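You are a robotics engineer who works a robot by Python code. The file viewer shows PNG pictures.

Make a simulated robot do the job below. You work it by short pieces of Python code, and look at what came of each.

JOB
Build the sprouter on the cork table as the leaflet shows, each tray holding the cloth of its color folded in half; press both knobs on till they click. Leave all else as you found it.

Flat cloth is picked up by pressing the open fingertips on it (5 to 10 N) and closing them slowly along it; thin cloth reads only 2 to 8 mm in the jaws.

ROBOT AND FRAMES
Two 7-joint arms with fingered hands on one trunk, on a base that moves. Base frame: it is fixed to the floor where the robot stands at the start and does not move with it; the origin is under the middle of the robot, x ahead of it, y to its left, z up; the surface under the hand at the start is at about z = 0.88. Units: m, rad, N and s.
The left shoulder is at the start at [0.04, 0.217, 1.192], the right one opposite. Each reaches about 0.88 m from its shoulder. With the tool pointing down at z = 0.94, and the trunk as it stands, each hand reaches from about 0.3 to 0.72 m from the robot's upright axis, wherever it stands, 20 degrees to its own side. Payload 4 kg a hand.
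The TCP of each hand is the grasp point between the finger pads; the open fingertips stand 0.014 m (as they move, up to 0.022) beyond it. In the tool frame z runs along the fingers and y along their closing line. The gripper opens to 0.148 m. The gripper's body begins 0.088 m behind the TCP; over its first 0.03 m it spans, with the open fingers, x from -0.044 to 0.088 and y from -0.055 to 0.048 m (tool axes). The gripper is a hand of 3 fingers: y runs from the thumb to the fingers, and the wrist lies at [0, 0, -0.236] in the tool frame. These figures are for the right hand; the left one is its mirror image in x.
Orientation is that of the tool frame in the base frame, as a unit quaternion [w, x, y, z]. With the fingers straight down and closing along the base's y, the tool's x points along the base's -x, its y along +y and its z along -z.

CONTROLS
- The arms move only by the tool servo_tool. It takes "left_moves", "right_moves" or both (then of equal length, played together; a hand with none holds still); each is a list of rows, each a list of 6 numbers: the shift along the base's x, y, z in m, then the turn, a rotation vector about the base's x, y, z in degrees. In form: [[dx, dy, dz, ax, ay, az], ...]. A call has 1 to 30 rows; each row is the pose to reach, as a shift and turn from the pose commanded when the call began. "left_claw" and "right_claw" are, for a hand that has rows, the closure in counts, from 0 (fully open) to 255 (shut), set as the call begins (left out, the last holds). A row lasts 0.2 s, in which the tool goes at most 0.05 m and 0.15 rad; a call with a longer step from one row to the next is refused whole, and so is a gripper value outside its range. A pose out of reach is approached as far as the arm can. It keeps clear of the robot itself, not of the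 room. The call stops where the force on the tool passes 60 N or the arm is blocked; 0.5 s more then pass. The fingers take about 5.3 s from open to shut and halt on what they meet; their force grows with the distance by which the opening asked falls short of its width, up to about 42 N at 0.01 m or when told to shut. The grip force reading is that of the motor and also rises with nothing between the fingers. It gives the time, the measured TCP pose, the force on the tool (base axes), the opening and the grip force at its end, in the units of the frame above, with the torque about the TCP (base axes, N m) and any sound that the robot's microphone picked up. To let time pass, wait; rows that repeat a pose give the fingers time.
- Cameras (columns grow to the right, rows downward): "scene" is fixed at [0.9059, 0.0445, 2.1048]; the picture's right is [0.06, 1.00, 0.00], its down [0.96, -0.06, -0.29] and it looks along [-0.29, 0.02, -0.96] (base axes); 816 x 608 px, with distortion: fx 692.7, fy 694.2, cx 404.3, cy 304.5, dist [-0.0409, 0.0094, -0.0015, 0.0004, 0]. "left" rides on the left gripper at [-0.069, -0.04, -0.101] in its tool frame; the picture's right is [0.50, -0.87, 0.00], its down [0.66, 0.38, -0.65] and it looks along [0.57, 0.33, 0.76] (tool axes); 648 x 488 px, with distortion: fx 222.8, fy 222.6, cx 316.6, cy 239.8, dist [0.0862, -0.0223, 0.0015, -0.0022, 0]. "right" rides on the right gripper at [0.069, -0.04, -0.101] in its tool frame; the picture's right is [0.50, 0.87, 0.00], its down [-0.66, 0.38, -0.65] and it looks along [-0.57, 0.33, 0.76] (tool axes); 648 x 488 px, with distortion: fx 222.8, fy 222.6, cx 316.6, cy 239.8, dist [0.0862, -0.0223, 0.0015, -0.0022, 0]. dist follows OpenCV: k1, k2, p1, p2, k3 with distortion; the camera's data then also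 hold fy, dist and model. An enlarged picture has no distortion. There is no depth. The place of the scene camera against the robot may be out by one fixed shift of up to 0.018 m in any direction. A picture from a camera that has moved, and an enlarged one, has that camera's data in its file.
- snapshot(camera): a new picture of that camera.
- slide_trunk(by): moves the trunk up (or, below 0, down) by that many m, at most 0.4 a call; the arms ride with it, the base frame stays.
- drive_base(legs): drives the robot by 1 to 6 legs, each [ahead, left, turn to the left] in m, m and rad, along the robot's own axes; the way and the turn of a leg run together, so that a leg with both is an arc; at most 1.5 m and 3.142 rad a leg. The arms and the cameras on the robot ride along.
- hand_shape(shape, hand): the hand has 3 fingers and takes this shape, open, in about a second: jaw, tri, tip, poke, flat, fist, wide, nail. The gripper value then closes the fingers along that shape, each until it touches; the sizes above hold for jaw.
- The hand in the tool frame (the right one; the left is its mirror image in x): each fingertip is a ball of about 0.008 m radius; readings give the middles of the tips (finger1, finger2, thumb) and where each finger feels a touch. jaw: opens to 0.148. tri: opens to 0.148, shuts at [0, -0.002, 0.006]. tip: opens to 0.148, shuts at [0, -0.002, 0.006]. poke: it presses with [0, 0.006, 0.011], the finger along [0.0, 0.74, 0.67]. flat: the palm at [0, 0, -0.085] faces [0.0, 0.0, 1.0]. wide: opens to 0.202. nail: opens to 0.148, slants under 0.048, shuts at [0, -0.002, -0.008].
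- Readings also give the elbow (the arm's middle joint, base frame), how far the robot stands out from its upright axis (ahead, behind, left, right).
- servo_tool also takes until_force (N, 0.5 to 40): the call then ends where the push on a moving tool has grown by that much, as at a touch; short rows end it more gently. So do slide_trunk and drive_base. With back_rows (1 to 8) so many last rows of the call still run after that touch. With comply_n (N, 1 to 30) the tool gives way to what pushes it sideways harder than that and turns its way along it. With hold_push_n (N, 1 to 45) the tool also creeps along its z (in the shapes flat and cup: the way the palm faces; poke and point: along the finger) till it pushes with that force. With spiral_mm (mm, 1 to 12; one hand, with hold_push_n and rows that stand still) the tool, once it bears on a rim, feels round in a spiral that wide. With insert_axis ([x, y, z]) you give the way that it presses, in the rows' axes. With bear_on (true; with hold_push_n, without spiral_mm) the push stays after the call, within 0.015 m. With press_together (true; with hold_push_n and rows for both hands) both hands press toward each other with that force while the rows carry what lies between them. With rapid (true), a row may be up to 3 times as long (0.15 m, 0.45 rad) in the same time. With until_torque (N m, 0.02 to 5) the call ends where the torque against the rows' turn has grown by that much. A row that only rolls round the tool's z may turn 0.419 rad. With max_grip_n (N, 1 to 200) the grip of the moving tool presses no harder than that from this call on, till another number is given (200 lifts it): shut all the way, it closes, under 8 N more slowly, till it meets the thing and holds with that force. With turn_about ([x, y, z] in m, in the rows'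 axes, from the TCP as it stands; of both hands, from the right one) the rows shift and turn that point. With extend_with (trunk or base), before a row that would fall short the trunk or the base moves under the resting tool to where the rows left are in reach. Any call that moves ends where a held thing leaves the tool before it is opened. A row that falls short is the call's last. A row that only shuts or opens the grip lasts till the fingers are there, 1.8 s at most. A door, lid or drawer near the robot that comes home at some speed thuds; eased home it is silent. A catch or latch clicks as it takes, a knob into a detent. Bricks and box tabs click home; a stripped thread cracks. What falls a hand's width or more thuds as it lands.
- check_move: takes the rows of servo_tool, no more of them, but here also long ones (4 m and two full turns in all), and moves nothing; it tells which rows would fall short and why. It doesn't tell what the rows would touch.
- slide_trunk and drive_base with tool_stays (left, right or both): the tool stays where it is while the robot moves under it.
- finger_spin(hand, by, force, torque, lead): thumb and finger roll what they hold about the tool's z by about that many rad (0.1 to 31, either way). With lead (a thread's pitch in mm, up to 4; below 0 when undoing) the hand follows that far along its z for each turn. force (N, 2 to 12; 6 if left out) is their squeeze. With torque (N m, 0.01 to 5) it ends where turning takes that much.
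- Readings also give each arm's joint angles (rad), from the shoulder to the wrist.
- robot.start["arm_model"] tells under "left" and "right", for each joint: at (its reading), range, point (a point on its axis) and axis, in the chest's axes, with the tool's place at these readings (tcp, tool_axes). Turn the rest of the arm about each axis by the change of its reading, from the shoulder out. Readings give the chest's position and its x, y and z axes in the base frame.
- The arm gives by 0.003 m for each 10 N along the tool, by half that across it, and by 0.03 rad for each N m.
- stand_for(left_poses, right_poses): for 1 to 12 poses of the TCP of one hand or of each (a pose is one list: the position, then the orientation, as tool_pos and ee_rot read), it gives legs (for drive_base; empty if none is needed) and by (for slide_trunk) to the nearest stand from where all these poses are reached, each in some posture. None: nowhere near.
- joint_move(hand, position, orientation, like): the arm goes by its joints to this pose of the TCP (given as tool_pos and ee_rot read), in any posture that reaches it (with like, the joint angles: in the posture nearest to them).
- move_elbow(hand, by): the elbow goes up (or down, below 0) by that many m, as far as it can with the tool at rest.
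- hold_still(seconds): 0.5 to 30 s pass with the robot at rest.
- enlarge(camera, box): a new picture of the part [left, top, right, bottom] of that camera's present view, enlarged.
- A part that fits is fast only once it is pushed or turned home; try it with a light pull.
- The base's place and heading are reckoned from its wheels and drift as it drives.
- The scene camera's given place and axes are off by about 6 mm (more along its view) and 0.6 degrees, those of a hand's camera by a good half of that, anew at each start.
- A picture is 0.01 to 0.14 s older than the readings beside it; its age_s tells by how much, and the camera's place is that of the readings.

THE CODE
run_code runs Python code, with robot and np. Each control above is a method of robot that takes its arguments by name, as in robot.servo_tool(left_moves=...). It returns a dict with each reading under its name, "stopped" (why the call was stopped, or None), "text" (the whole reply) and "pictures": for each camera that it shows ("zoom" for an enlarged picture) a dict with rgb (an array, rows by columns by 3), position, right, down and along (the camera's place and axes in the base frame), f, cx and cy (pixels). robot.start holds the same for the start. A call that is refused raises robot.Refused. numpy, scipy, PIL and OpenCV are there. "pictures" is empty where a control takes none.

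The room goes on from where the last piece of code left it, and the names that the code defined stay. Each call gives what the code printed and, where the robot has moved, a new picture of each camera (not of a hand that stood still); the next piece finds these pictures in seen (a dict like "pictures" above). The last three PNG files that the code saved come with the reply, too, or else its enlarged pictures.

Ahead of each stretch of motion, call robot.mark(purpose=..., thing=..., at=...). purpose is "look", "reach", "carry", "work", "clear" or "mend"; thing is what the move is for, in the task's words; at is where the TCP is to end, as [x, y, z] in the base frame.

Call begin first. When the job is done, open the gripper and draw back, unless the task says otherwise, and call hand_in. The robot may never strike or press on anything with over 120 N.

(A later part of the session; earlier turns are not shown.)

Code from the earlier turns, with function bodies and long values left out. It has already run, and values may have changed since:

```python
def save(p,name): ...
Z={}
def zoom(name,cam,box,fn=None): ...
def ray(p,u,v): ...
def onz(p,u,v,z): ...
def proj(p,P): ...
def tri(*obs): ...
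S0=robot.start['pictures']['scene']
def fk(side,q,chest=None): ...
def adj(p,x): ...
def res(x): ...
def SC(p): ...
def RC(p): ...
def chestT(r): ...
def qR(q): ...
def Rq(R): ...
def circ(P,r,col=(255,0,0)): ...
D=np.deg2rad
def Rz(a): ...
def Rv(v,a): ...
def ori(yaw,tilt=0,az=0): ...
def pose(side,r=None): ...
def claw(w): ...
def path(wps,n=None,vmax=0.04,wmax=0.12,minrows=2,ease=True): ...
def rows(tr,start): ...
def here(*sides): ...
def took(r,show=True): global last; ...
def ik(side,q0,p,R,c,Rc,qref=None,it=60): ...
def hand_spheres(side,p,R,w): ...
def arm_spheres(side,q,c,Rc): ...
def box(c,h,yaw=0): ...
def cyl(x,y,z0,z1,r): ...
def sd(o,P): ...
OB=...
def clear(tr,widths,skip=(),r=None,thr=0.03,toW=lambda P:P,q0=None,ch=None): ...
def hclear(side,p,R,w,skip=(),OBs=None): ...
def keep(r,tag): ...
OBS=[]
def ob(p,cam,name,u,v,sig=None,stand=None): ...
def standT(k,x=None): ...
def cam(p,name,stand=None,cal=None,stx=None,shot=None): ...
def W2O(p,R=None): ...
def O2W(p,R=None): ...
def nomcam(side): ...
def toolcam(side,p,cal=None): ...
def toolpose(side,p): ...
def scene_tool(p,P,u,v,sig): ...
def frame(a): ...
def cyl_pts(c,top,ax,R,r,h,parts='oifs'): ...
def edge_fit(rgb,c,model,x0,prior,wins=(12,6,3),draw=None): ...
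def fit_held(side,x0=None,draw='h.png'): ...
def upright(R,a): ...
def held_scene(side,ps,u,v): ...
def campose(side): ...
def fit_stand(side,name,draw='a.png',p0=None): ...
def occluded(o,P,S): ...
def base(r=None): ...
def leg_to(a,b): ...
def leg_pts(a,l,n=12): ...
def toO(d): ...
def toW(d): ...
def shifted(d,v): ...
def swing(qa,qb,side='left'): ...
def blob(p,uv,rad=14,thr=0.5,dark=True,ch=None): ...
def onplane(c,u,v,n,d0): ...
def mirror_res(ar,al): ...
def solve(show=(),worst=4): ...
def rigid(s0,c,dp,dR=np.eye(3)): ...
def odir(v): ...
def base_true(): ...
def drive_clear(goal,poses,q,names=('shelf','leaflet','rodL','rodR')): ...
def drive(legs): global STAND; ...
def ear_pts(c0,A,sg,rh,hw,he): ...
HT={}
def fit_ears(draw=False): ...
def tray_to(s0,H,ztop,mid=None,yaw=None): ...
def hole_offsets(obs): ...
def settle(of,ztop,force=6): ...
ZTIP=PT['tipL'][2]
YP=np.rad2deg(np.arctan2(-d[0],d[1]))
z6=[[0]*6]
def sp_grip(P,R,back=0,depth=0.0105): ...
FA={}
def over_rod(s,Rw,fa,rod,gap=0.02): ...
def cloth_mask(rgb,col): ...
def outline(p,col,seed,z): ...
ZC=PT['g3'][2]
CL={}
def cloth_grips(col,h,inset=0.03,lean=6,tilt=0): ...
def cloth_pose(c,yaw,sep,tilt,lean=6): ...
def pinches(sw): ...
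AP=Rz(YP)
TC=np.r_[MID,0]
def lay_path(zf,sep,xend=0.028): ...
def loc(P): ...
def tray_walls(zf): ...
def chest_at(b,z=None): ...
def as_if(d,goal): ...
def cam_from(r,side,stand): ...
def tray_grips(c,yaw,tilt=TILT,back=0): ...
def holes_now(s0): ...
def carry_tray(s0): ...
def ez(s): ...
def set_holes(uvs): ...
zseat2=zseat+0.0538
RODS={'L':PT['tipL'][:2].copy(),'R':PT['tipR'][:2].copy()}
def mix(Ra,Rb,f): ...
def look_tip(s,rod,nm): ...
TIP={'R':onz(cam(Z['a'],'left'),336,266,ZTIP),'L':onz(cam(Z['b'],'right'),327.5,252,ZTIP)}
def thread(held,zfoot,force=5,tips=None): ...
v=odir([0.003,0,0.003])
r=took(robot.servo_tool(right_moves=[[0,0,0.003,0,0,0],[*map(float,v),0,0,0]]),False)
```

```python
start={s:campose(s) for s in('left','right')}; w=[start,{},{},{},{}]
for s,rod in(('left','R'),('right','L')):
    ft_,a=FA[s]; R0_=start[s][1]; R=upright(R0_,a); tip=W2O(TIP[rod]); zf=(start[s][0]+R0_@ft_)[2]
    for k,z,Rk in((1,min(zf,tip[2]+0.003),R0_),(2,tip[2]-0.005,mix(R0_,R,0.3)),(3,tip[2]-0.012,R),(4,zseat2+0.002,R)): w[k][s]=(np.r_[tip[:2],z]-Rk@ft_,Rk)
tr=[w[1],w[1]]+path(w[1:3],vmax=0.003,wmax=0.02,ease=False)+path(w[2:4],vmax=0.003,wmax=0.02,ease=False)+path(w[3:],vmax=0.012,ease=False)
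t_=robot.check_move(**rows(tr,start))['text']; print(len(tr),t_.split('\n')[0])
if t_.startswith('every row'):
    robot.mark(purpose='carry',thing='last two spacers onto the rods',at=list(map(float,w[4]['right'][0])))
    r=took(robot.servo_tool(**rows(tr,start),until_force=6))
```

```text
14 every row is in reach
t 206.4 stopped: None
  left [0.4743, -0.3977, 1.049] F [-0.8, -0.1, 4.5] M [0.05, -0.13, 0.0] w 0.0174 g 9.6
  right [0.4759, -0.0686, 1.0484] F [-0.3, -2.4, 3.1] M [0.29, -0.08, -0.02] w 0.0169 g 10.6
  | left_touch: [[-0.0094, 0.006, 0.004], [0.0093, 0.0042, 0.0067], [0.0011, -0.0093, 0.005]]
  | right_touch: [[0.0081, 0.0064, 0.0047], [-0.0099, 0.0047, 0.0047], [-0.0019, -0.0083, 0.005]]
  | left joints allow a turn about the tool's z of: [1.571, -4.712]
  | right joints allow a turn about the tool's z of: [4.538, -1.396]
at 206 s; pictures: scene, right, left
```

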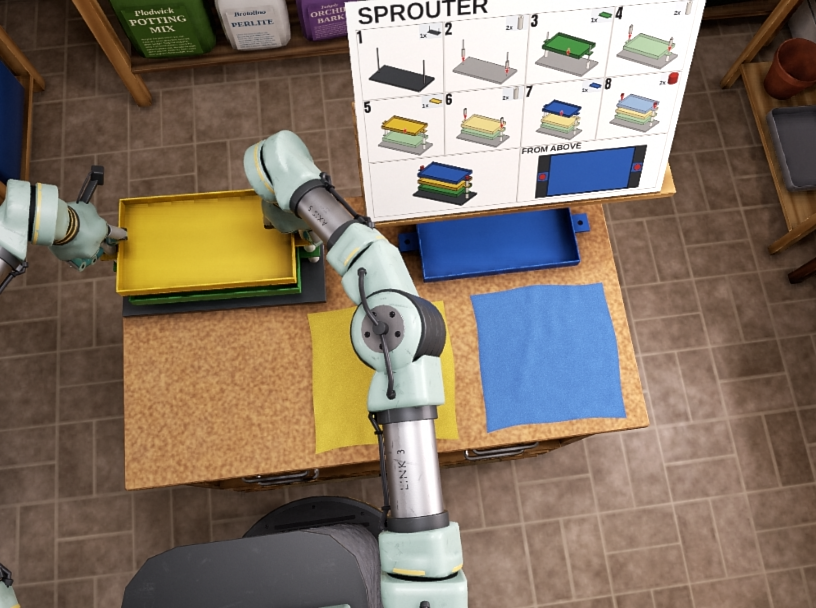

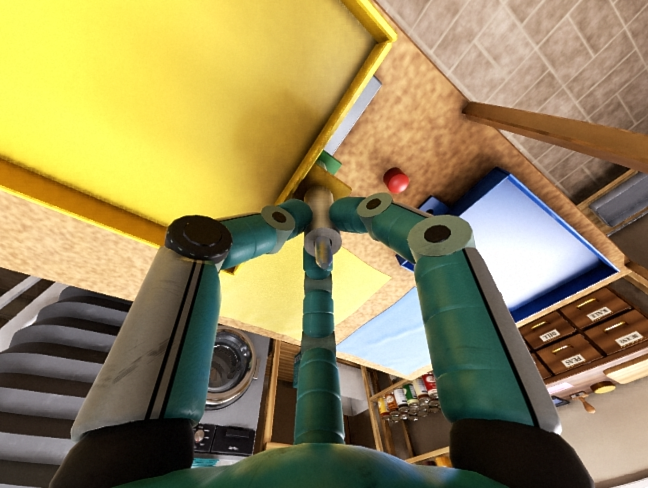

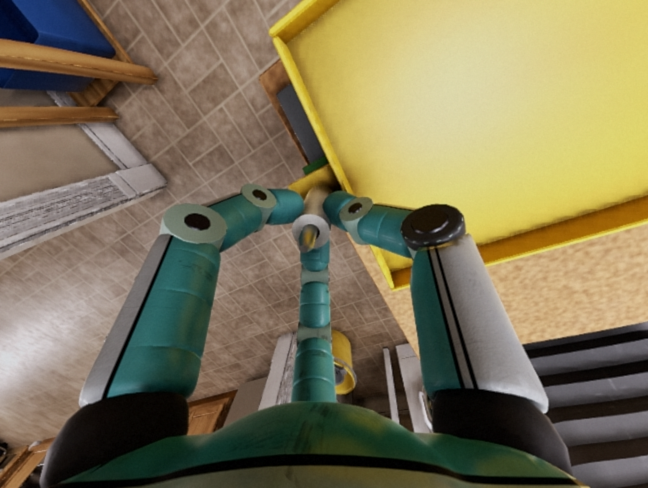

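```python
for k in RODS: OB['spacer'+k]=cyl(*RODS[k],0.9,1.054,0.01)
s0={s:campose(s) for s in('left','right')}; pre=cloth_grips('yellow',0.008)
up1=shifted(s0,[0,0,0.045]); up2=shifted(s0,odir([0.05,0.01,0.062]))
mid={s:((toW(up2)[s][0]+pre[s][0])/2+[0.05,0,0.03],mix(toW(s0)[s][1],pre[s][1],0.7)) for s in s0}
tr=path([s0,up1,up2,toO(mid),toO(cloth_grips('yellow',0.05)),toO(pre)]); print(len(tr)); clear(tr,(0.04,0.05),toW=O2W)
t_=robot.check_move(**rows(tr,s0))['text']; print(t_.split('\n')[0])
if t_.startswith('every row'):
    robot.mark(purpose='clear',thing='spacers',at=list(map(float,up1['right'][0])))
    r=took(robot.servo_tool(left_moves=z6,right_moves=z6,left_claw=claw(0.04),right_claw=claw(0.04)),False)
    robot.mark(purpose='reach',thing='yellow cloth',at=list(map(float,toO(cloth_grips('yellow',0))['right'][0])))
    r=took(robot.servo_tool(**rows(tr,s0),left_claw=claw(0.05),right_claw=claw(0.05)))
    zoom('a','scene',[80,170,340,320])
```

```text
17
left ik err 0.0001 q [ 1.41 -0.05 -1.79  1.4  -2.11  1.46 -0.54]
right ik err 0.0002 q [ 1.64  0.99 -2.12  1.85 -1.92  1.18 -1.03]
 clear: {'l-rodR': (0.018, 'ftip', 0), 'l-spacerR': (0.012, 'ftip', 0), 'l-built': (0.024, 'thumbtip', 0), 'l-table': (0.006, 'ftip', 16), 'r-rodL': (0.018, 'ftip', 0), 'r-spacerL': (0.012, 'ftip', 0), 'r-built': (0.023, 'thumbtip', 0), 'r-table': (0.006, 'ftip', 16)}
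every row is in reach
t 214.2 stopped: None
  left [0.6994, -0.0518, 0.9043] F [-0.8, 0.0, 0.1] M [0.0, -0.12, -0.01] w 0.0489 g 0.1
  right [0.6978, 0.1389, 0.9046] F [-0.2, -0.9, -0.1] M [0.17, -0.06, 0.01] w 0.0478 g 0.1
  | left joints allow a turn about the tool's z of: [2.443, -4.014]
  | right joints allow a turn about the tool's z of: [4.189, -1.92]
at 214 s; pictures: scene, right, left, a.png
```

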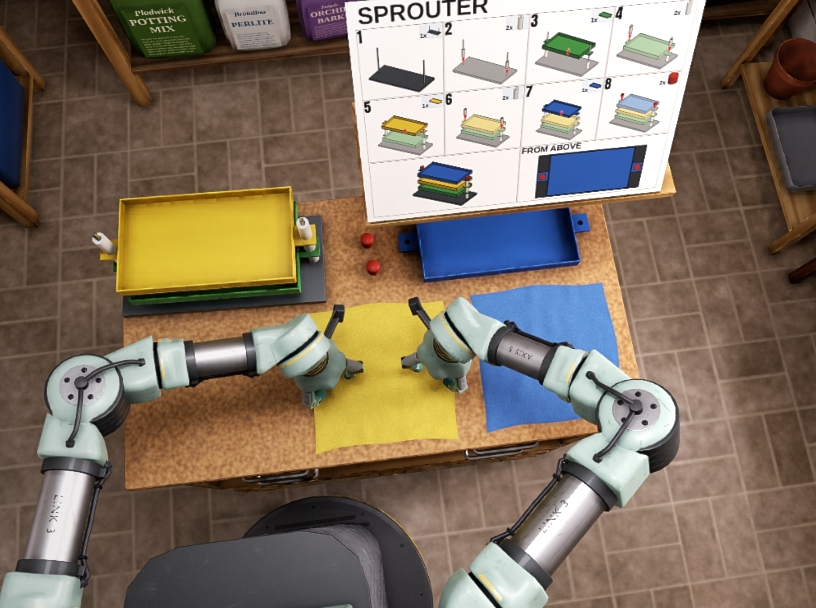

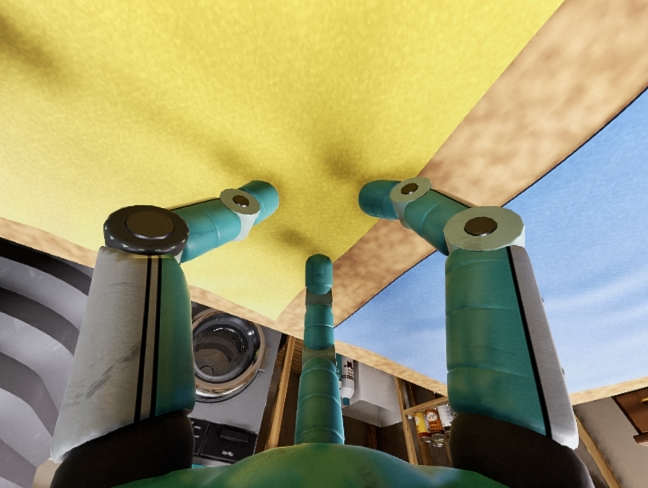

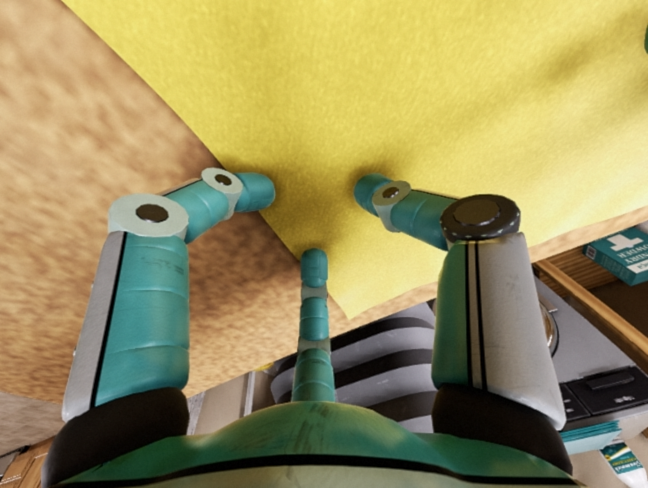

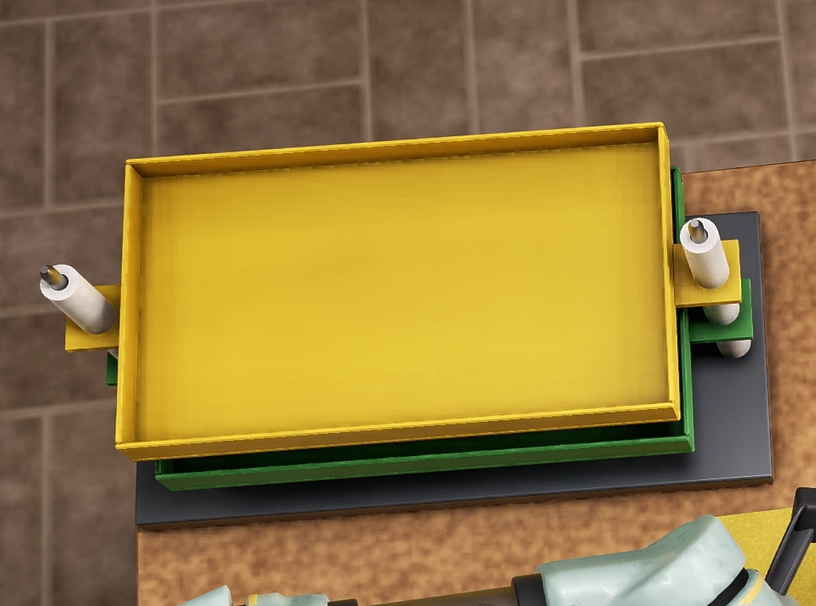

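```python
def pinch_cloth(col):
    s0={s:campose(s) for s in('left','right')}
    tr=path([s0,toO(cloth_grips(col,0.001))],vmax=0.004,ease=False)
    r=took(robot.servo_tool(**rows(tr,s0),until_force=4),False)
    robot.mark(purpose='work',thing='fold the %s cloth in half'%col,at=list(map(float,s0['right'][0]+[0,0,0.14])))
    r=took(robot.servo_tool(left_moves=z6*3,right_moves=z6*3,hold_push_n=7),False); print(r['left_force'],r['right_force'])
    r=took(robot.servo_tool(left_moves=z6*10,right_moves=z6*10,hold_push_n=7,left_claw=255,right_claw=255,max_grip_n=30))
    rw=[[0,0,z,0,0,0] for z in(0.005,0.013,0.025,0.038,0.05,0.06)]
    return took(robot.servo_tool(left_moves=rw,right_moves=rw),False)
r=pinch_cloth('yellow')
zoom('a','scene',[280,290,490,470])
```

```text
[-0.4, -1.3, 6.9] [0.7, 1.0, 8.4]
t 221.4 stopped: None
  left [0.7004, -0.0502, 0.8971] F [-0.3, -0.4, 6.1] M [0.02, -0.1, -0.01] w 0.0 g 29.4
  right [0.6983, 0.1389, 0.8963] F [0.6, -1.2, 7.8] M [0.22, -0.16, 0.02] w 0.0 g 30.4
  | left_mean force: [0.13, -0.39, 6.63]
  | right_mean force: [0.69, -1.04, 6.76]
  | left joints allow a turn about the tool's z of: [2.443, -4.014]
  | right joints allow a turn about the tool's z of: [4.189, -1.92]
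at 223 s; pictures: scene, right, left, a.png
```

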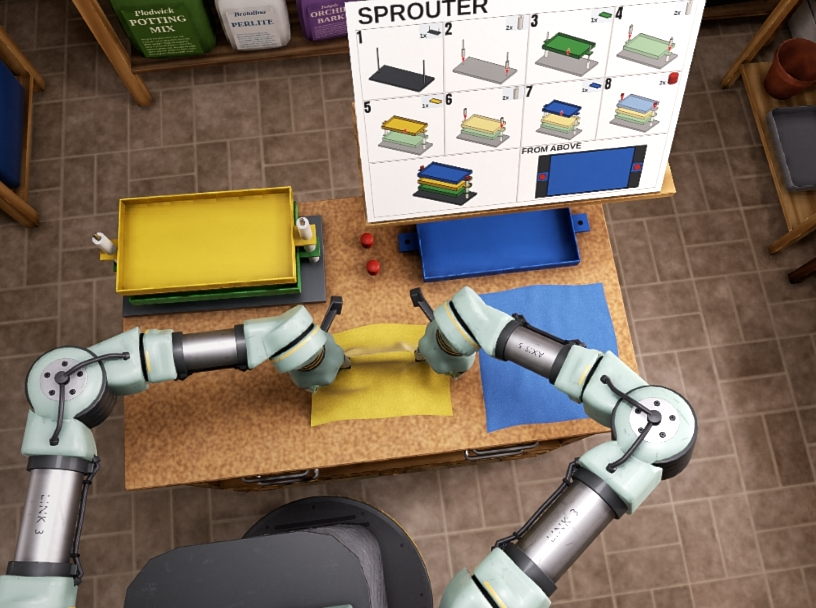

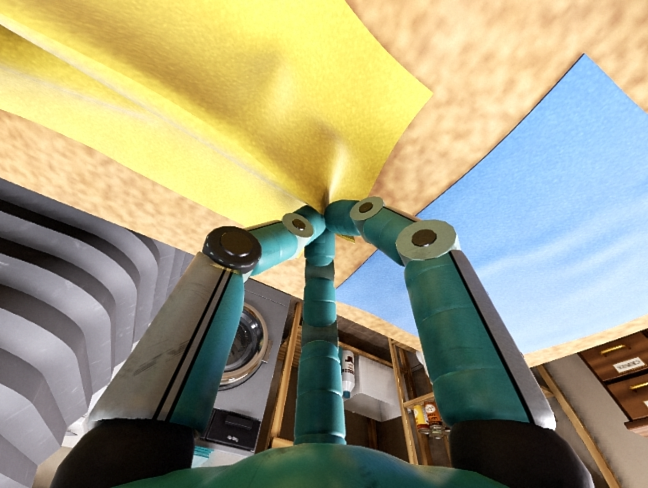

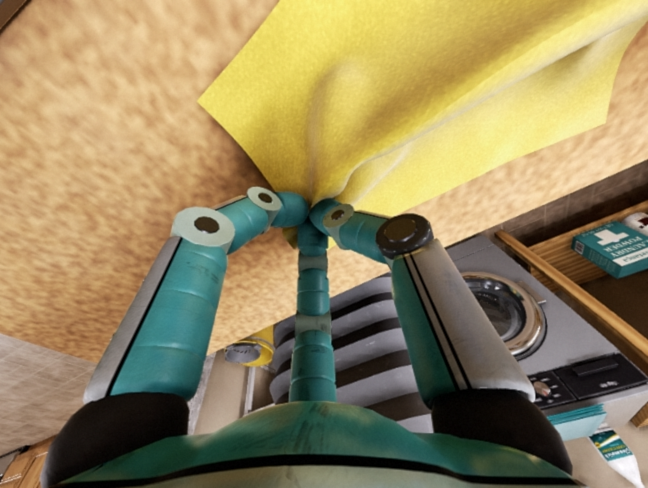

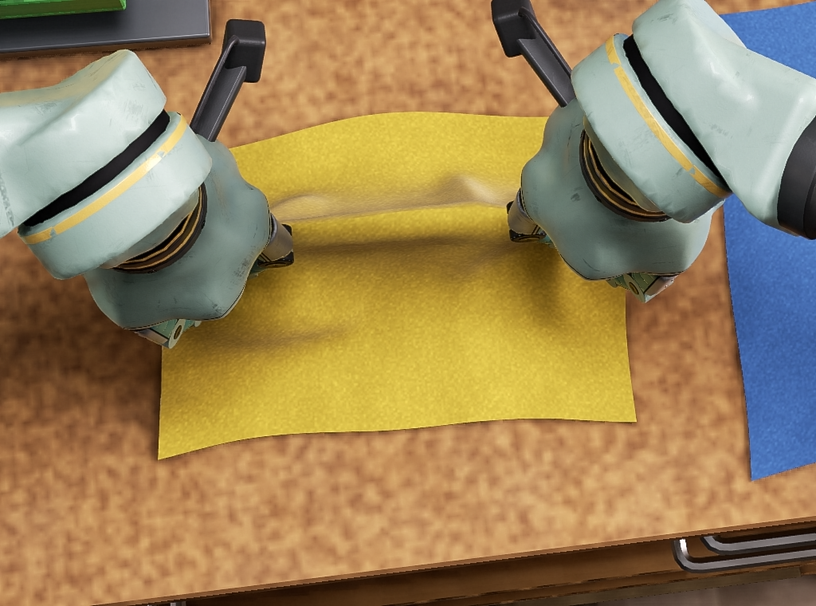

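```python
ZFLOOR=1.0024
s0={s:campose(s) for s in('left','right')}; pp=pinches(toW(s0)); sep=np.linalg.norm(pp['left']-pp['right']); cm=(pp['left']+pp['right'])/2; print(cm,sep)
K=[cloth_pose([cm[0],cm[1],1.03],CL['yellow']['yaw'],sep,0),cloth_pose([0.655,-0.10,1.125],YP+0.5,sep,6,5),cloth_pose(TC+AP@[0.13,0,ZFLOOR+0.16],YP,sep,15,4)]+[cloth_pose(TC+AP@[x,0,ZFLOOR+z],YP,sep,t,l) for x,z,t,l in[(0.02,0.163,27,3),(-0.055,0.152,38,2),(-0.068,0.128,40,2)]]
tr=path([s0]+[toO(k) for k in K[:3]],vmax=0.028); tr2=path([toO(K[2])]+[toO(k) for k in K[3:]],vmax=0.018)
print(len(tr),len(tr2))
tr=path([s0]+[toO(k) for k in K],n=30); print(len(tr)); clear(tr,0.0,toW=O2W,thr=0.04)
t_=robot.check_move(**rows(tr,s0))['text']; print(t_.split('\n')[0])
if t_.startswith('every row'):
    robot.mark(purpose='carry',thing='folded yellow cloth into the yellow tray',at=list(map(float,toO(cloth_pose(TC+AP@[0.042,0,ZFLOOR+0.018],YP,sep,13))['right'][0])))
    r=took(robot.servo_tool(**rows(tr,s0)))
    zoom('a','scene',[70,110,330,310])
```

```text
[0.6633 0.0437 0.9431] 0.18916471850017
18 15
30
left ik err 0.0001 q [ 1.72  0.42 -1.7   1.22 -2.25  1.22 -1.03]
right ik err 0.0001 q [ 1.82  0.16 -1.92  1.14 -2.17  1.21 -0.73]
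 clear: {}
every row is in reach
t 230.6 stopped: None
  left [0.4115, -0.3259, 1.1388] F [-1.1, -0.8, 1.3] M [0.06, -0.3, -0.13] w 0.0 g 30.1
  right [0.4137, -0.1383, 1.1385] F [0.2, -1.9, 0.8] M [0.21, -0.14, -0.21] w 0.0 g 30.6
  | left joints allow a turn about the tool's z of: [2.094, -4.363]
  | right joints allow a turn about the tool's z of: [4.014, -2.269]
at 231 s; pictures: scene, right, left, a.png
```

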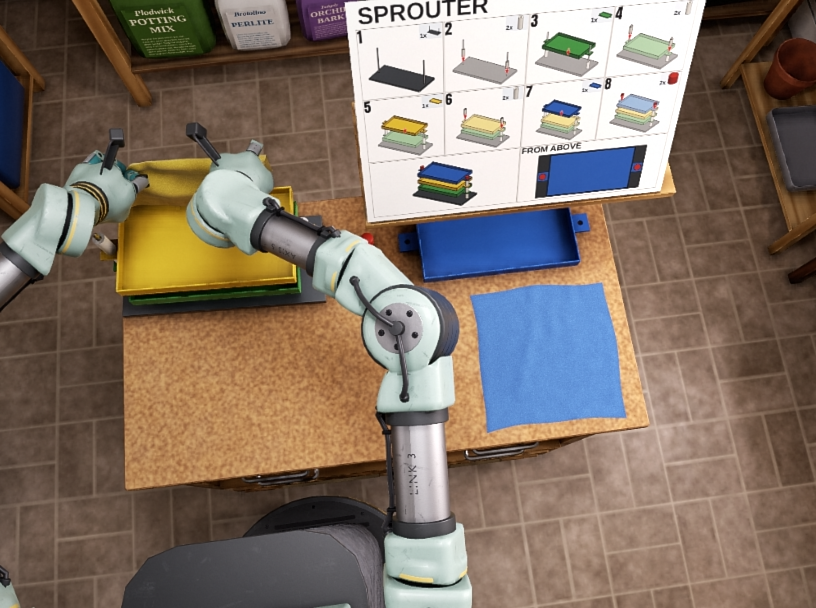

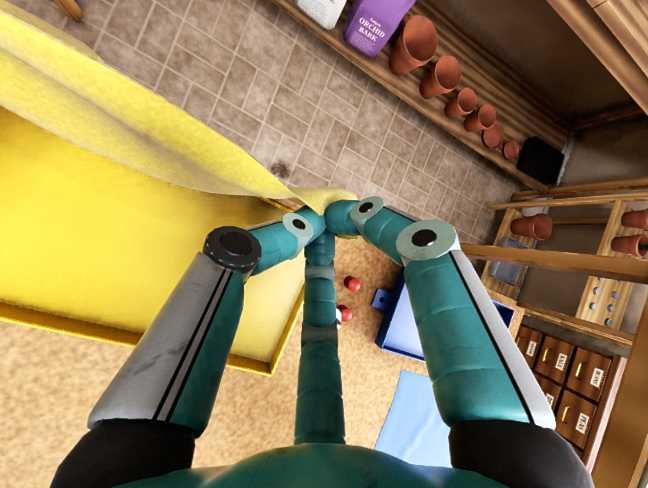

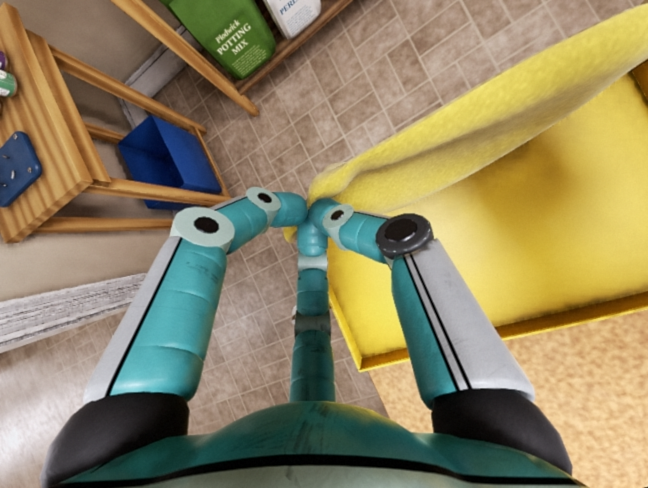

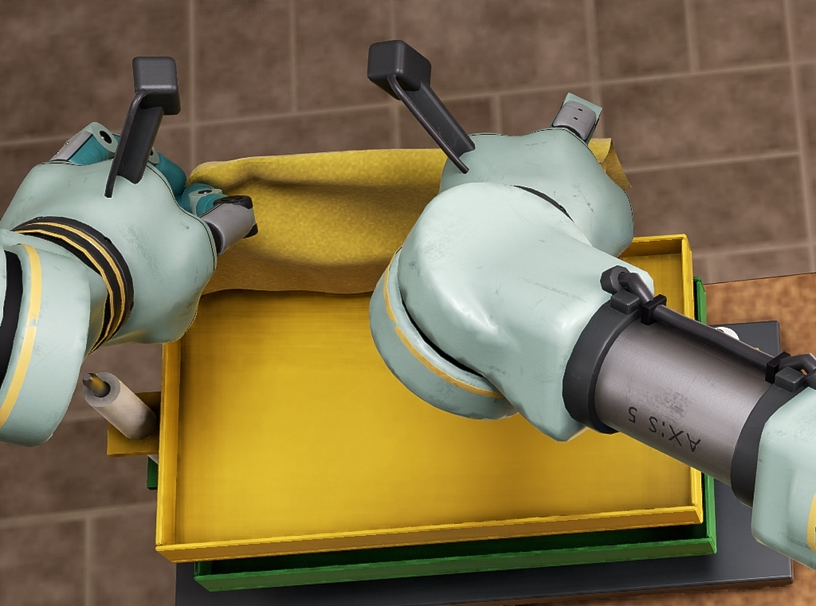

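```python
def lay(sep):
    s0={s:campose(s) for s in('left','right')}
    K=[cloth_pose(TC+AP@[x,0,ZFLOOR+z],YP,sep,t,l) for x,z,t,l in[(-0.075,0.102,41,1.5),(-0.052,0.088,38,1),(-0.012,0.058,29,0),(0.024,0.030,19,0),(0.044,0.017,11,0)]]
    tr=path([s0]+[toO(k) for k in K],vmax=0.012,wmax=0.06); print(len(tr)); clear(tr,0.0,toW=O2W,skip=('built',))
    print([hclear('right',*K[-1]['right'],0.028,OBs={n:v})[:2] for n,v in tray_walls(ZFLOOR).items()])
    t_=robot.check_move(**rows(tr,s0))['text']; print(t_.split('\n')[0])
    if t_.startswith('every row'): return took(robot.servo_tool(**rows(tr,s0)))
r=lay(sep)
zoom('a','scene',[80,160,330,320])
```

```text
18
left ik err 0.0002 q [ 1.67  0.4  -1.8   1.24 -2.01  1.52 -1.21]
right ik err 0.0002 q [ 1.73  0.15 -1.93  1.15 -1.87  1.46 -0.95]
 clear: {'l-ears': (0.021, 'ftip', 16), 'r-ears': (0.021, 'ftip', 16)}
[(0.0093, 'floor'), (0.0026, 'near'), (0.0919, 'far'), (0.024, 'sideL'), (0.1783, 'sideR')]
every row is in reach
t 234.7 stopped: None
  left [0.5197, -0.3265, 1.0292] F [-0.6, -0.3, 0.3] M [0.04, -0.11, -0.03] w 0.0 g 30.4
  right [0.5208, -0.1386, 1.031] F [-0.2, -2.0, 0.6] M [0.3, -0.08, -0.04] w 0.0 g 30.5
  | left joints allow a turn about the tool's z of: [1.745, -4.538]
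  | right joints allow a turn about the tool's z of: [4.363, -1.92]
at 235 s; pictures: scene, right, left, a.png
```

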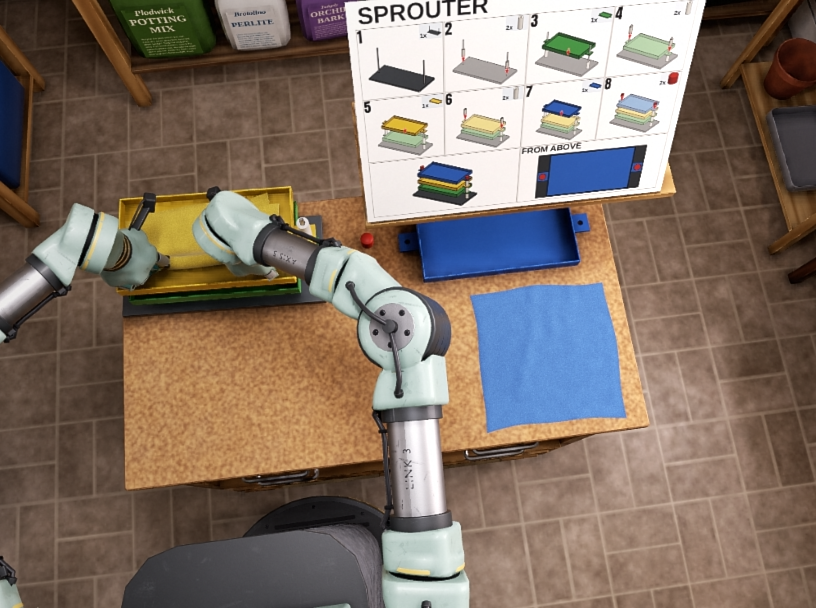

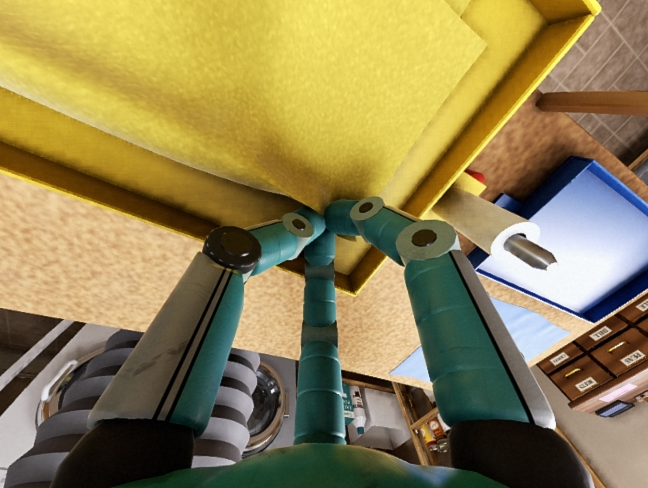

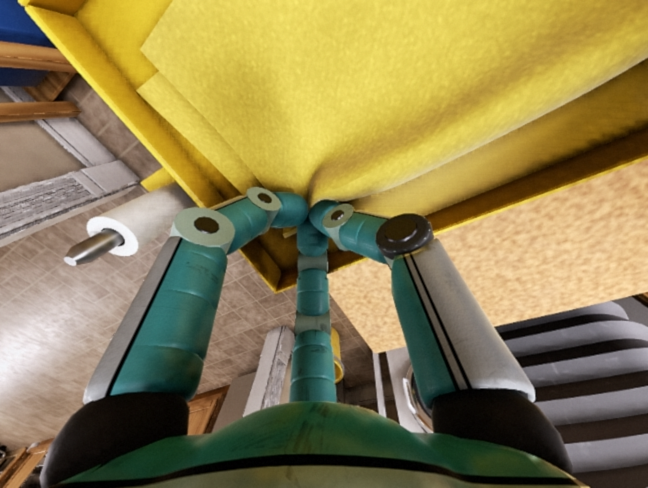

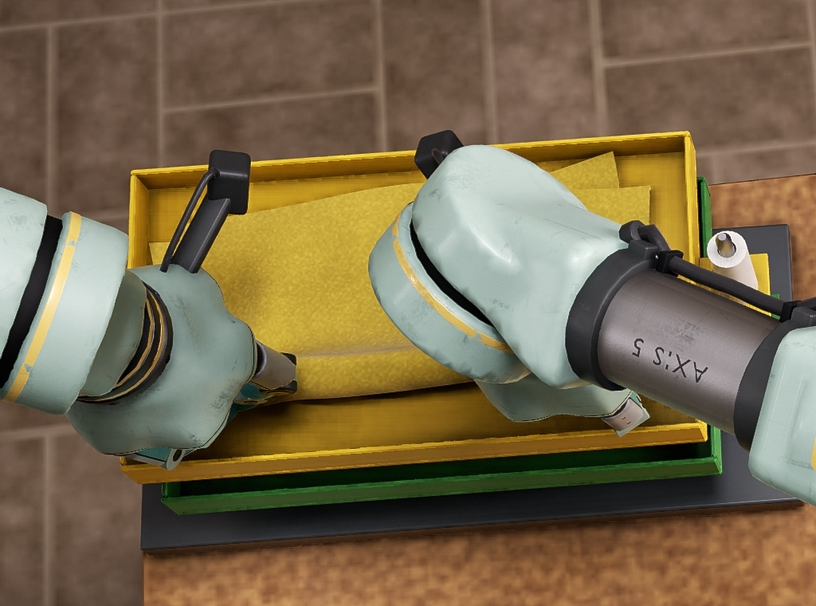

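```python
robot.mark(purpose='clear',thing='yellow cloth',at=list(map(float,pose('right')[0]+[0.08,0,0.06])))
r=took(robot.servo_tool(left_moves=z6,right_moves=z6,left_claw=claw(0.028),right_claw=claw(0.028)),False); print(r['left_gripper_width'],r['right_gripper_width'],r['left_force'],r['right_force'])
s0={s:campose(s) for s in('left','right')}
tr=path([s0,shifted(s0,odir([0.003,0,0.03])),shifted(s0,odir([0.04,0.005,0.055])),shifted(s0,odir([0.15,0.04,0.05]))],vmax=0.03)
r=took(robot.servo_tool(**rows(tr,s0)),False)
zoom('s11','scene',[95,170,325,315])
```

```text
0.0289 0.0294 [-1.1, -0.4, 0.6] [-0.3, -1.7, 0.6]
at 238 s; pictures: scene, right, left, s11.png
```

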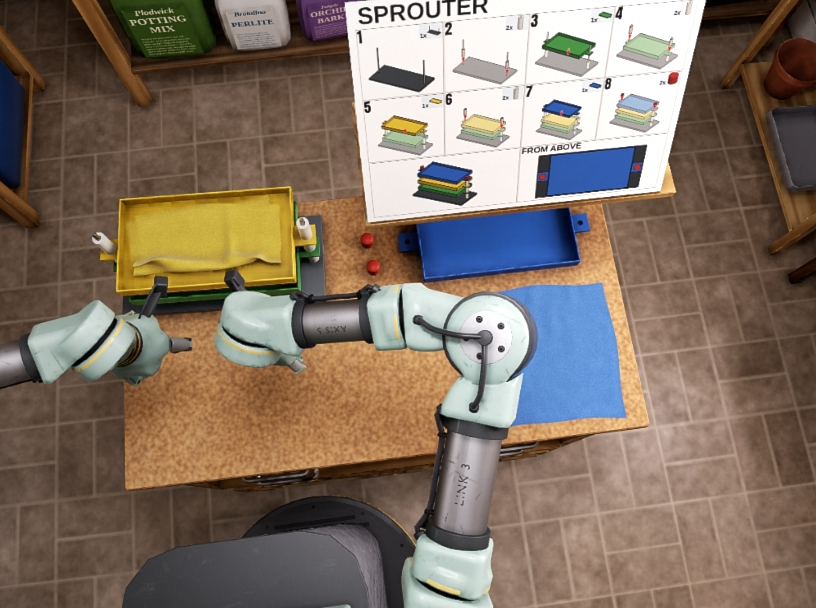

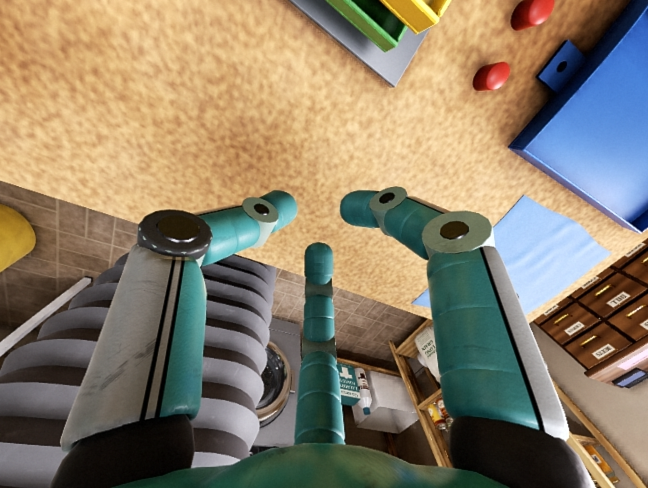

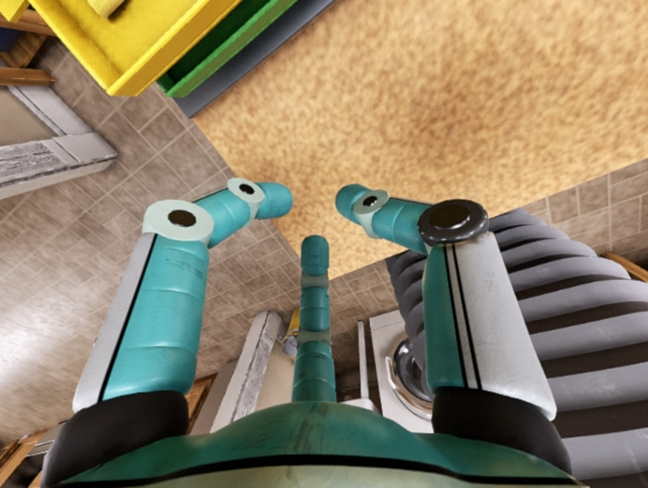

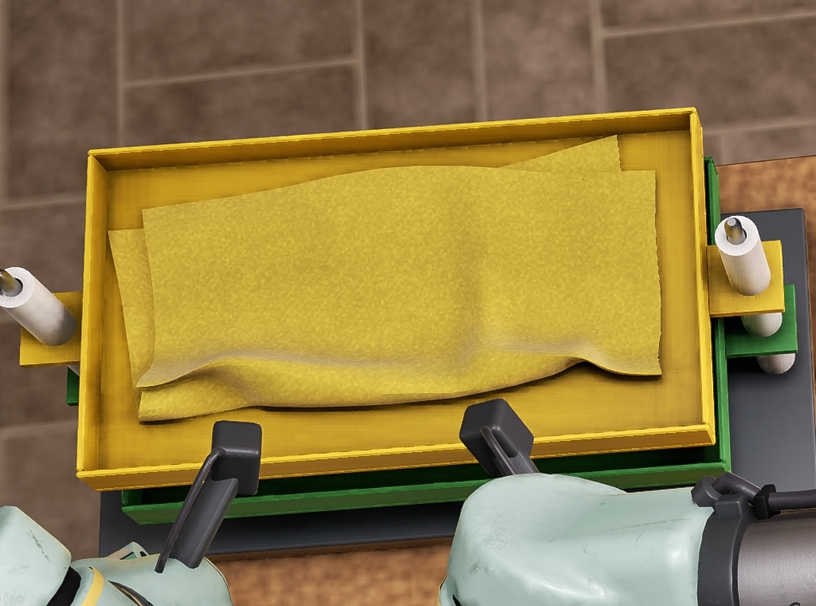

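```python
c=cam(Z['s11'],'scene')
P={k:loc(onz(c,*uv,ZFLOOR+z)) for k,(uv,z) in dict(topL=((143,209),0.004),botL=((109,230),0.001),topR=((655,171),0.004),botR=((617,135),0.001),foldL=((140,421),0.003),foldR=((660,374),0.004),hemmid=((410,166),0.004),foldmid=((380,404),0.01)).items()}
for k,v in P.items(): print(k,v[:2].round(3))
print(np.linalg.norm((P['topL']-P['botL'])[:2]),np.linalg.norm((P['topR']-P['botR'])[:2]))
c=cam(Z['s8'],'scene')
P={k:loc(onz(c,*uv,0.9486+z)) for k,(uv,z) in dict(topL=((155,209),0.004),botL=((139,224),0.001),topR=((626,170),0.004),botR=((610,164),0.001),foldL=((154,410),0.003),foldR=((628,360),0.004)).items()}
for k,v in P.items(): print('green',k,v[:2].round(3))
for col in('green','yellow','blue'):
    O=outline(S0,col,np.r_[CL[col]['c'],ZC],ZC)[:,:2]; L=(O-CL[col]['c'])@Rz(CL[col]['yaw'])[:2,:2]
    print(col,[(y,round(L[(abs(L[:,1]-y)<0.006)&(L[:,0]<-0.1),0].mean(),3),round(L[(abs(L[:,1]-y)<0.006)&(L[:,0]>0.1),0].mean(),3)) for y in(-0.115,-0.09,-0.045,0,0.045,0.09,0.108)])
```

```text
topL [-0.059 -0.126]
botL [-0.051 -0.143]
topR [-0.06   0.122]
botR [-0.082  0.104]
foldL [ 0.05  -0.125]
foldR [0.046 0.121]
hemmid [-0.072  0.003]
foldmid [ 0.053 -0.01 ]
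0.019169153998102446 0.02891858057294164
green topL [-0.061 -0.127]
green botL [-0.054 -0.136]
green topR [-0.064  0.122]
green botR [-0.07   0.113]
green foldL [ 0.051 -0.125]
green foldR [0.043 0.119]
green [(-0.115, np.float64(-0.122), np.float64(0.124)), (-0.09, np.float64(-0.123), np.float64(0.12)), (-0.045, np.float64(-0.126), np.float64(0.119)), (0, np.float64(-0.13), np.float64(0.121)), (0.045, np.float64(-0.125), np.float64(0.119)), (0.09, np.float64(-0.121), np.float64(0.123)), (0.108, np.float64(-0.121), np.float64(0.125))]
yellow [(-0.115, np.float64(-0.122), np.float64(0.125)), (-0.09, np.float64(-0.123), np.float64(0.121)), (-0.045, np.float64(-0.127), np.float64(0.12)), (0, np.float64(-0.13), np.float64(0.122)), (0.045, np.float64(-0.126), np.float64(0.12)), (0.09, np.float64(-0.122), np.float64(0.124)), (0.108, np.float64(-0.122), np.float64(0.126))]
blue [(-0.115, np.float64(-0.122), np.float64(0.124)), (-0.09, np.float64(-0.122), np.float64(0.121)), (-0.045, np.float64(-0.126), np.float64(0.12)), (0, np.float64(-0.13), np.float64(0.121)), (0.045, np.float64(-0.124), np.float64(0.12)), (0.09, np.float64(-0.121), np.float64(0.123)), (0.108, np.float64(-0.121), np.float64(0.125))]
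at 238 s; pictures: none, as the robot has not moved
```

```python
S_M=np.array([1.112,0.075,D(183.3)]); TB=26
cB=np.array([0.4068,0.2671,0.9070])
s0={s:campose(s) for s in('left','right')}
low=shifted(tray_grips(cB,3.77,TB,back=0.04),Rz(3.77)@[0.12,0,0.06]); lo=as_if(low,S_M); print({s:v[0] for s,v in lo.items()})
tr=path([s0,toO(lo)]); print(len(tr)); qs=clear(tr,0.03,toW=O2W,thr=0.04)
leg=drive_clear(S_M,tr[-1],qs,names=('shelf','leaflet','rodL','built','stack'))
robot.mark(purpose='reach',thing='blue tray',at=list(map(float,toO(tray_grips(cB,3.77,TB))['right'][0])))
r=took(robot.servo_tool(**rows(tr,s0)),False)
if not r['stopped']: r=drive([leg])
```

```text
{'right': array([0.5974, 0.2035, 0.9983]), 'left': array([ 0.6215, -0.0926,  0.9983])}
11
left ik err 0.0001 q [ 1.64 -0.01 -1.85  1.72 -2.49  1.65 -0.23]
right ik err 0.0002 q [ 1.89  1.2  -2.19  2.03 -2.31  1.1  -0.89]
 clear: {}
leg [-0.    -0.217 -0.015] {'shelf': (0.082, 'cam'), 'leaflet': (0.094, 'cam'), 'rodL': (0.143, 'fk'), 'built': (0.071, 'fd'), 'stack': (0.122, 'ftip')}
t 244.5 stopped: None
  left [0.6469, 0.1415, 0.9978] F [-1.1, -0.4, 0.9] M [0.01, -0.27, -0.07] w 0.0278 g 0.2
  right [0.637, 0.4371, 0.9978] F [-0.1, -2.0, 0.5] M [0.3, -0.09, -0.17] w 0.0291 g 0.0
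stand 6 [   1.1062    0.079  -176.8438]
at 245 s; pictures: scene, right, left
```

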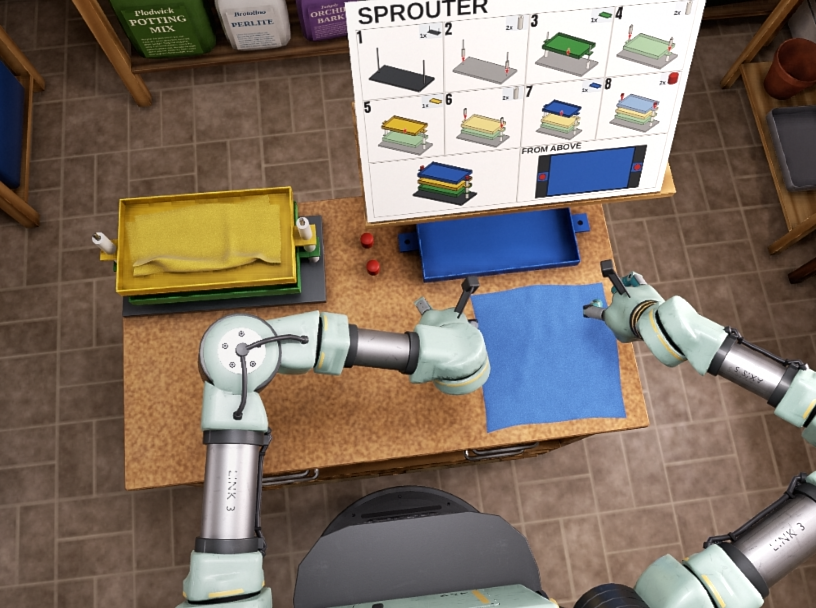

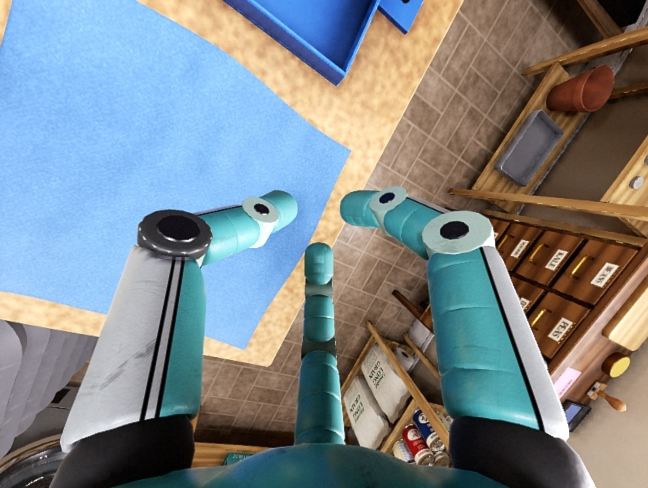

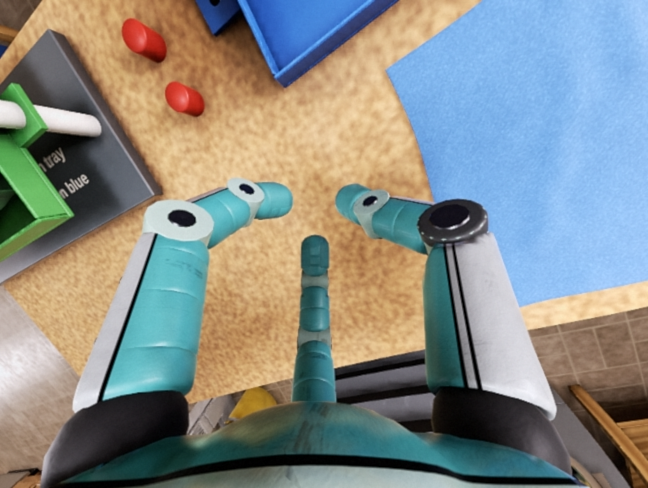

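```python
for n,uv in dict(b2=(351,151),b3=(244,350)).items(): ob(seen['right'],'right',n,*uv,1.0)
for n,uv in dict(b1=(386,70),pl_nL=(49,29),pl_fL=(155,193)).items(): ob(seen['left'],'left',n,*uv,1.2)
solve(worst=3)
s0={s:campose(s) for s in('left','right')}
pre=tray_grips(cB,3.77,TB,back=0.04)
tr=path([s0,toO(shifted(pre,[0.04,0,0.015])),toO(pre)],vmax=0.025); clear(tr,0.03,toW=O2W)
t_=robot.check_move(**rows(tr+[toO(tray_grips(cB,3.77,TB))],s0))['text']; print(t_.split('\n')[0])
if t_.startswith('every row'):
    r=took(robot.servo_tool(**rows(tr,s0)),False)
    zoom('r9','right',[270,80,430,250]); zoom('l9','left',[205,80,365,250])
```

```text
{'scene': [-0.0073, 0.0079, -0.004, 0.0122, -0.0069, -0.0009], 'right': [-0.0012, -0.0011, 0.0059, 0.0017, -0.0003, 0.0004], 'left': [0.0011, 0.002, 0.0048, -0.0038, 0.0057, -0.0006]}
stand 6 [-0.0353  0.0139  0.0352  0.    ] [0.0011 0.002  0.003  0.0006]
worst [(3.1, 'y2', 'right'), (2.0, 'tr_fL', 'right'), (2.0, 'g4', 'left')]
left ik err 0.0001 q [ 1.47 -0.06 -1.84  1.16 -2.42  1.38 -0.56]
right ik err 0.0002 q [ 1.64  0.88 -2.1   1.49 -2.06  0.87 -1.01]
 clear: {'l-stack': (0.016, 'ftip', 7), 'r-stack': (0.016, 'ftip', 7)}
every row is in reach
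at 247 s; pictures: scene, right, left, r9.png, l9.png
```

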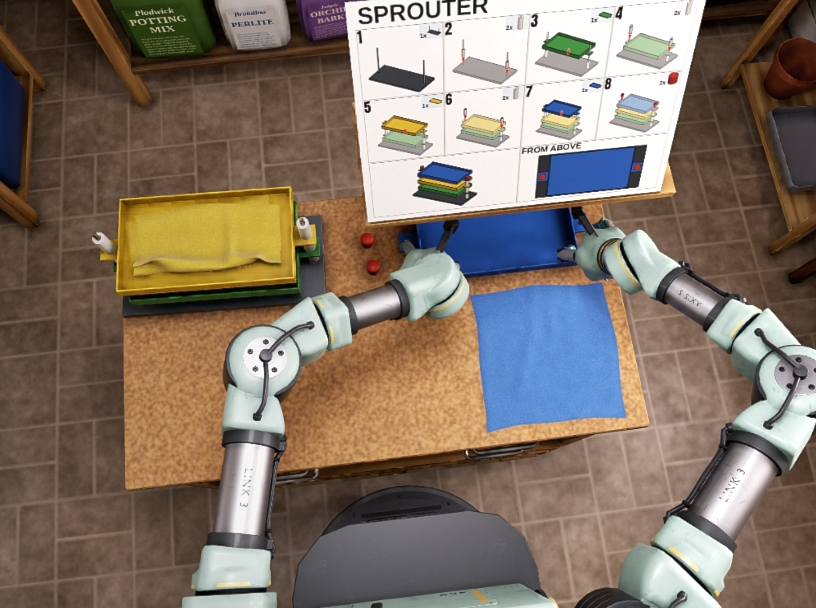

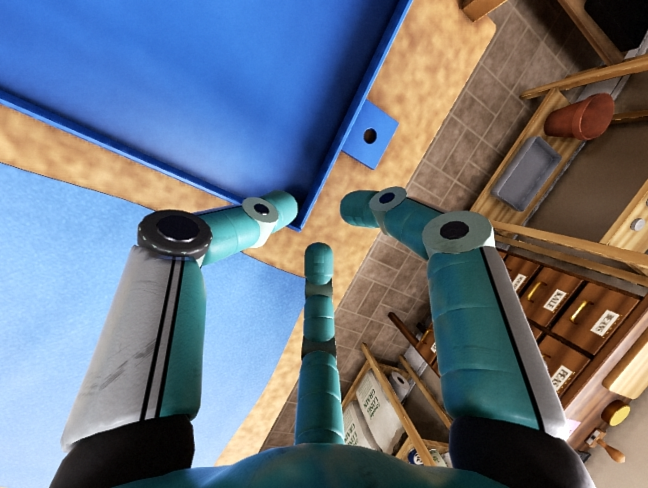

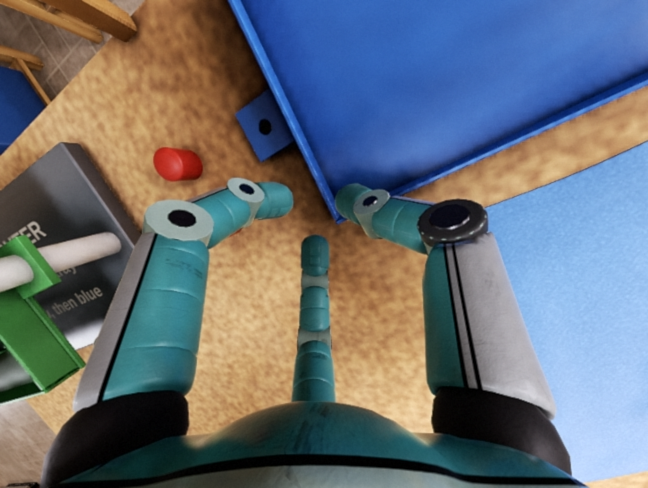

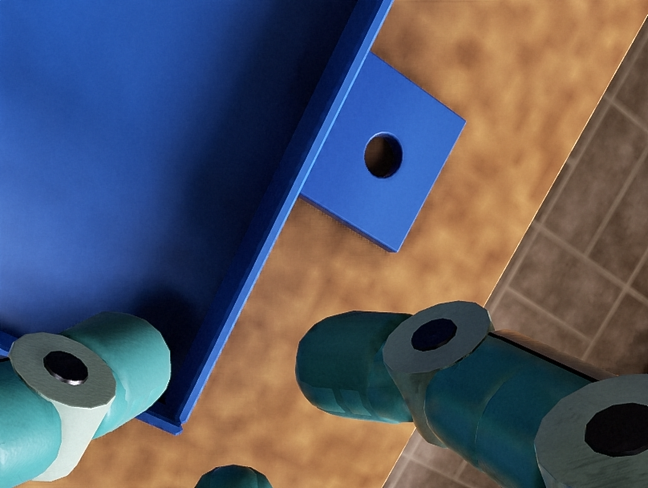

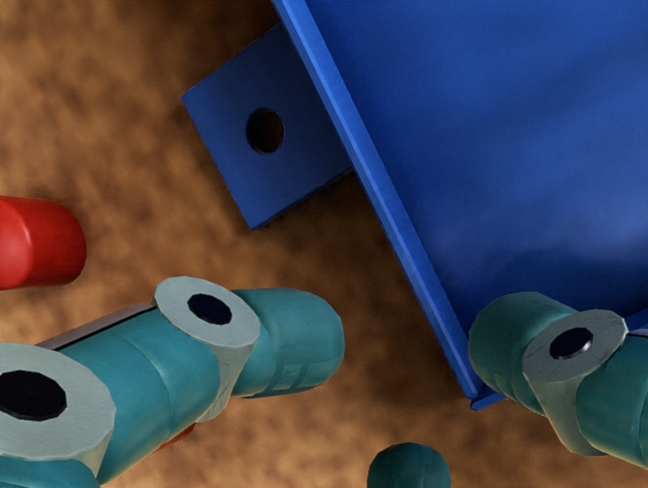

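```python
for z in(0.884,0.886,0.888):
    hr=onz(cam(Z['r9'],'right'),383,155,z); hl=onz(cam(Z['l9'],'left'),265,130,z); print(z,hr,hl,np.linalg.norm(hr-hl))
hr=onz(cam(Z['r9'],'right'),383,155,0.8862); hl=onz(cam(Z['l9'],'left'),265,130,0.8862)
cB=np.r_[(hr+hl)[:2]/2,0.9068]; d=hr-hl; yB=np.rad2deg(np.arctan2(-d[0],d[1])); print(cB,yB)
s0={s:campose(s) for s in('left','right')}; gp=tray_grips(cB,yB,TB); g1=tray_grips(cB,yB,TB,back=0.0045)
print(hclear('right',*g1['right'],0.029,OBs={'t':OB['table']}))
tr=path([s0,toO(tray_grips(cB,yB,TB,back=0.02)),toO(g1)],vmax=0.012)
r=took(robot.servo_tool(**rows(tr,s0),until_force=5))
if not r['stopped']:
    s0={s:campose(s) for s in('left','right')}
    tr=path([s0,toO(gp)],n=4,ease=False); tr=[s0]+tr+[tr[-1]]*2
    r=took(robot.servo_tool(**rows(tr,s0),left_claw=255,right_claw=255,max_grip_n=40))
    for s,h in(('right',hr),('left',hl)):
        T,R=O2W(*campose(s)); HT[s]=R.T@(h-T); print(s,HT[s])
```

```text
0.884 [0.3942 0.4336 0.884 ] [0.4162 0.1007 0.884 ] 0.3336385263666783
0.886 [0.3949 0.4329 0.886 ] [0.4169 0.1014 0.886 ] 0.3322825565079796
0.888 [0.3956 0.4323 0.888 ] [0.4175 0.1021 0.888 ] 0.3309265903666055
[0.406  0.2671 0.9068] 3.796032124264632
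(0.0003, 't', 'ftip')
t 249.3 stopped: None
  left [0.5089, 0.1321, 0.9061] F [-0.5, -0.3, 0.8] M [0.04, -0.15, -0.03] w 0.0278 g 0.1
  right [0.5005, 0.4282, 0.9069] F [0.4, -1.3, 0.3] M [0.18, 0.0, -0.09] w 0.0291 g 0.1
  | left joints allow a turn about the tool's z of: [2.443, -3.84]
  | right joints allow a turn about the tool's z of: [4.712, -2.094]
t 252.3 stopped: None
  left [0.5062, 0.1322, 0.9047] F [-0.6, -4.8, 4.0] M [-0.01, -0.19, -0.04] w 0.0031 g 40.0
  right [0.498, 0.4267, 0.9049] F [-0.5, 2.3, 4.6] M [0.29, -0.05, -0.2] w 0.0034 g 40.3
  | left_mean force: [-0.54, -4.49, 3.73]
  | left_touch: [-, -, [0.0002, -0.0038, 0.0035]]
  | right_mean force: [-0.56, 1.94, 3.9]
  | right_touch: [-, -, [-0.0001, -0.0042, 0.0033]]
  | left joints allow a turn about the tool's z of: [2.618, -3.84]
  | right joints allow a turn about the tool's z of: [4.712, -2.094]
right [0.0411 0.0178 0.0406]
left [-0.0405  0.0178  0.0401]
at 252 s; pictures: scene, right, left
```

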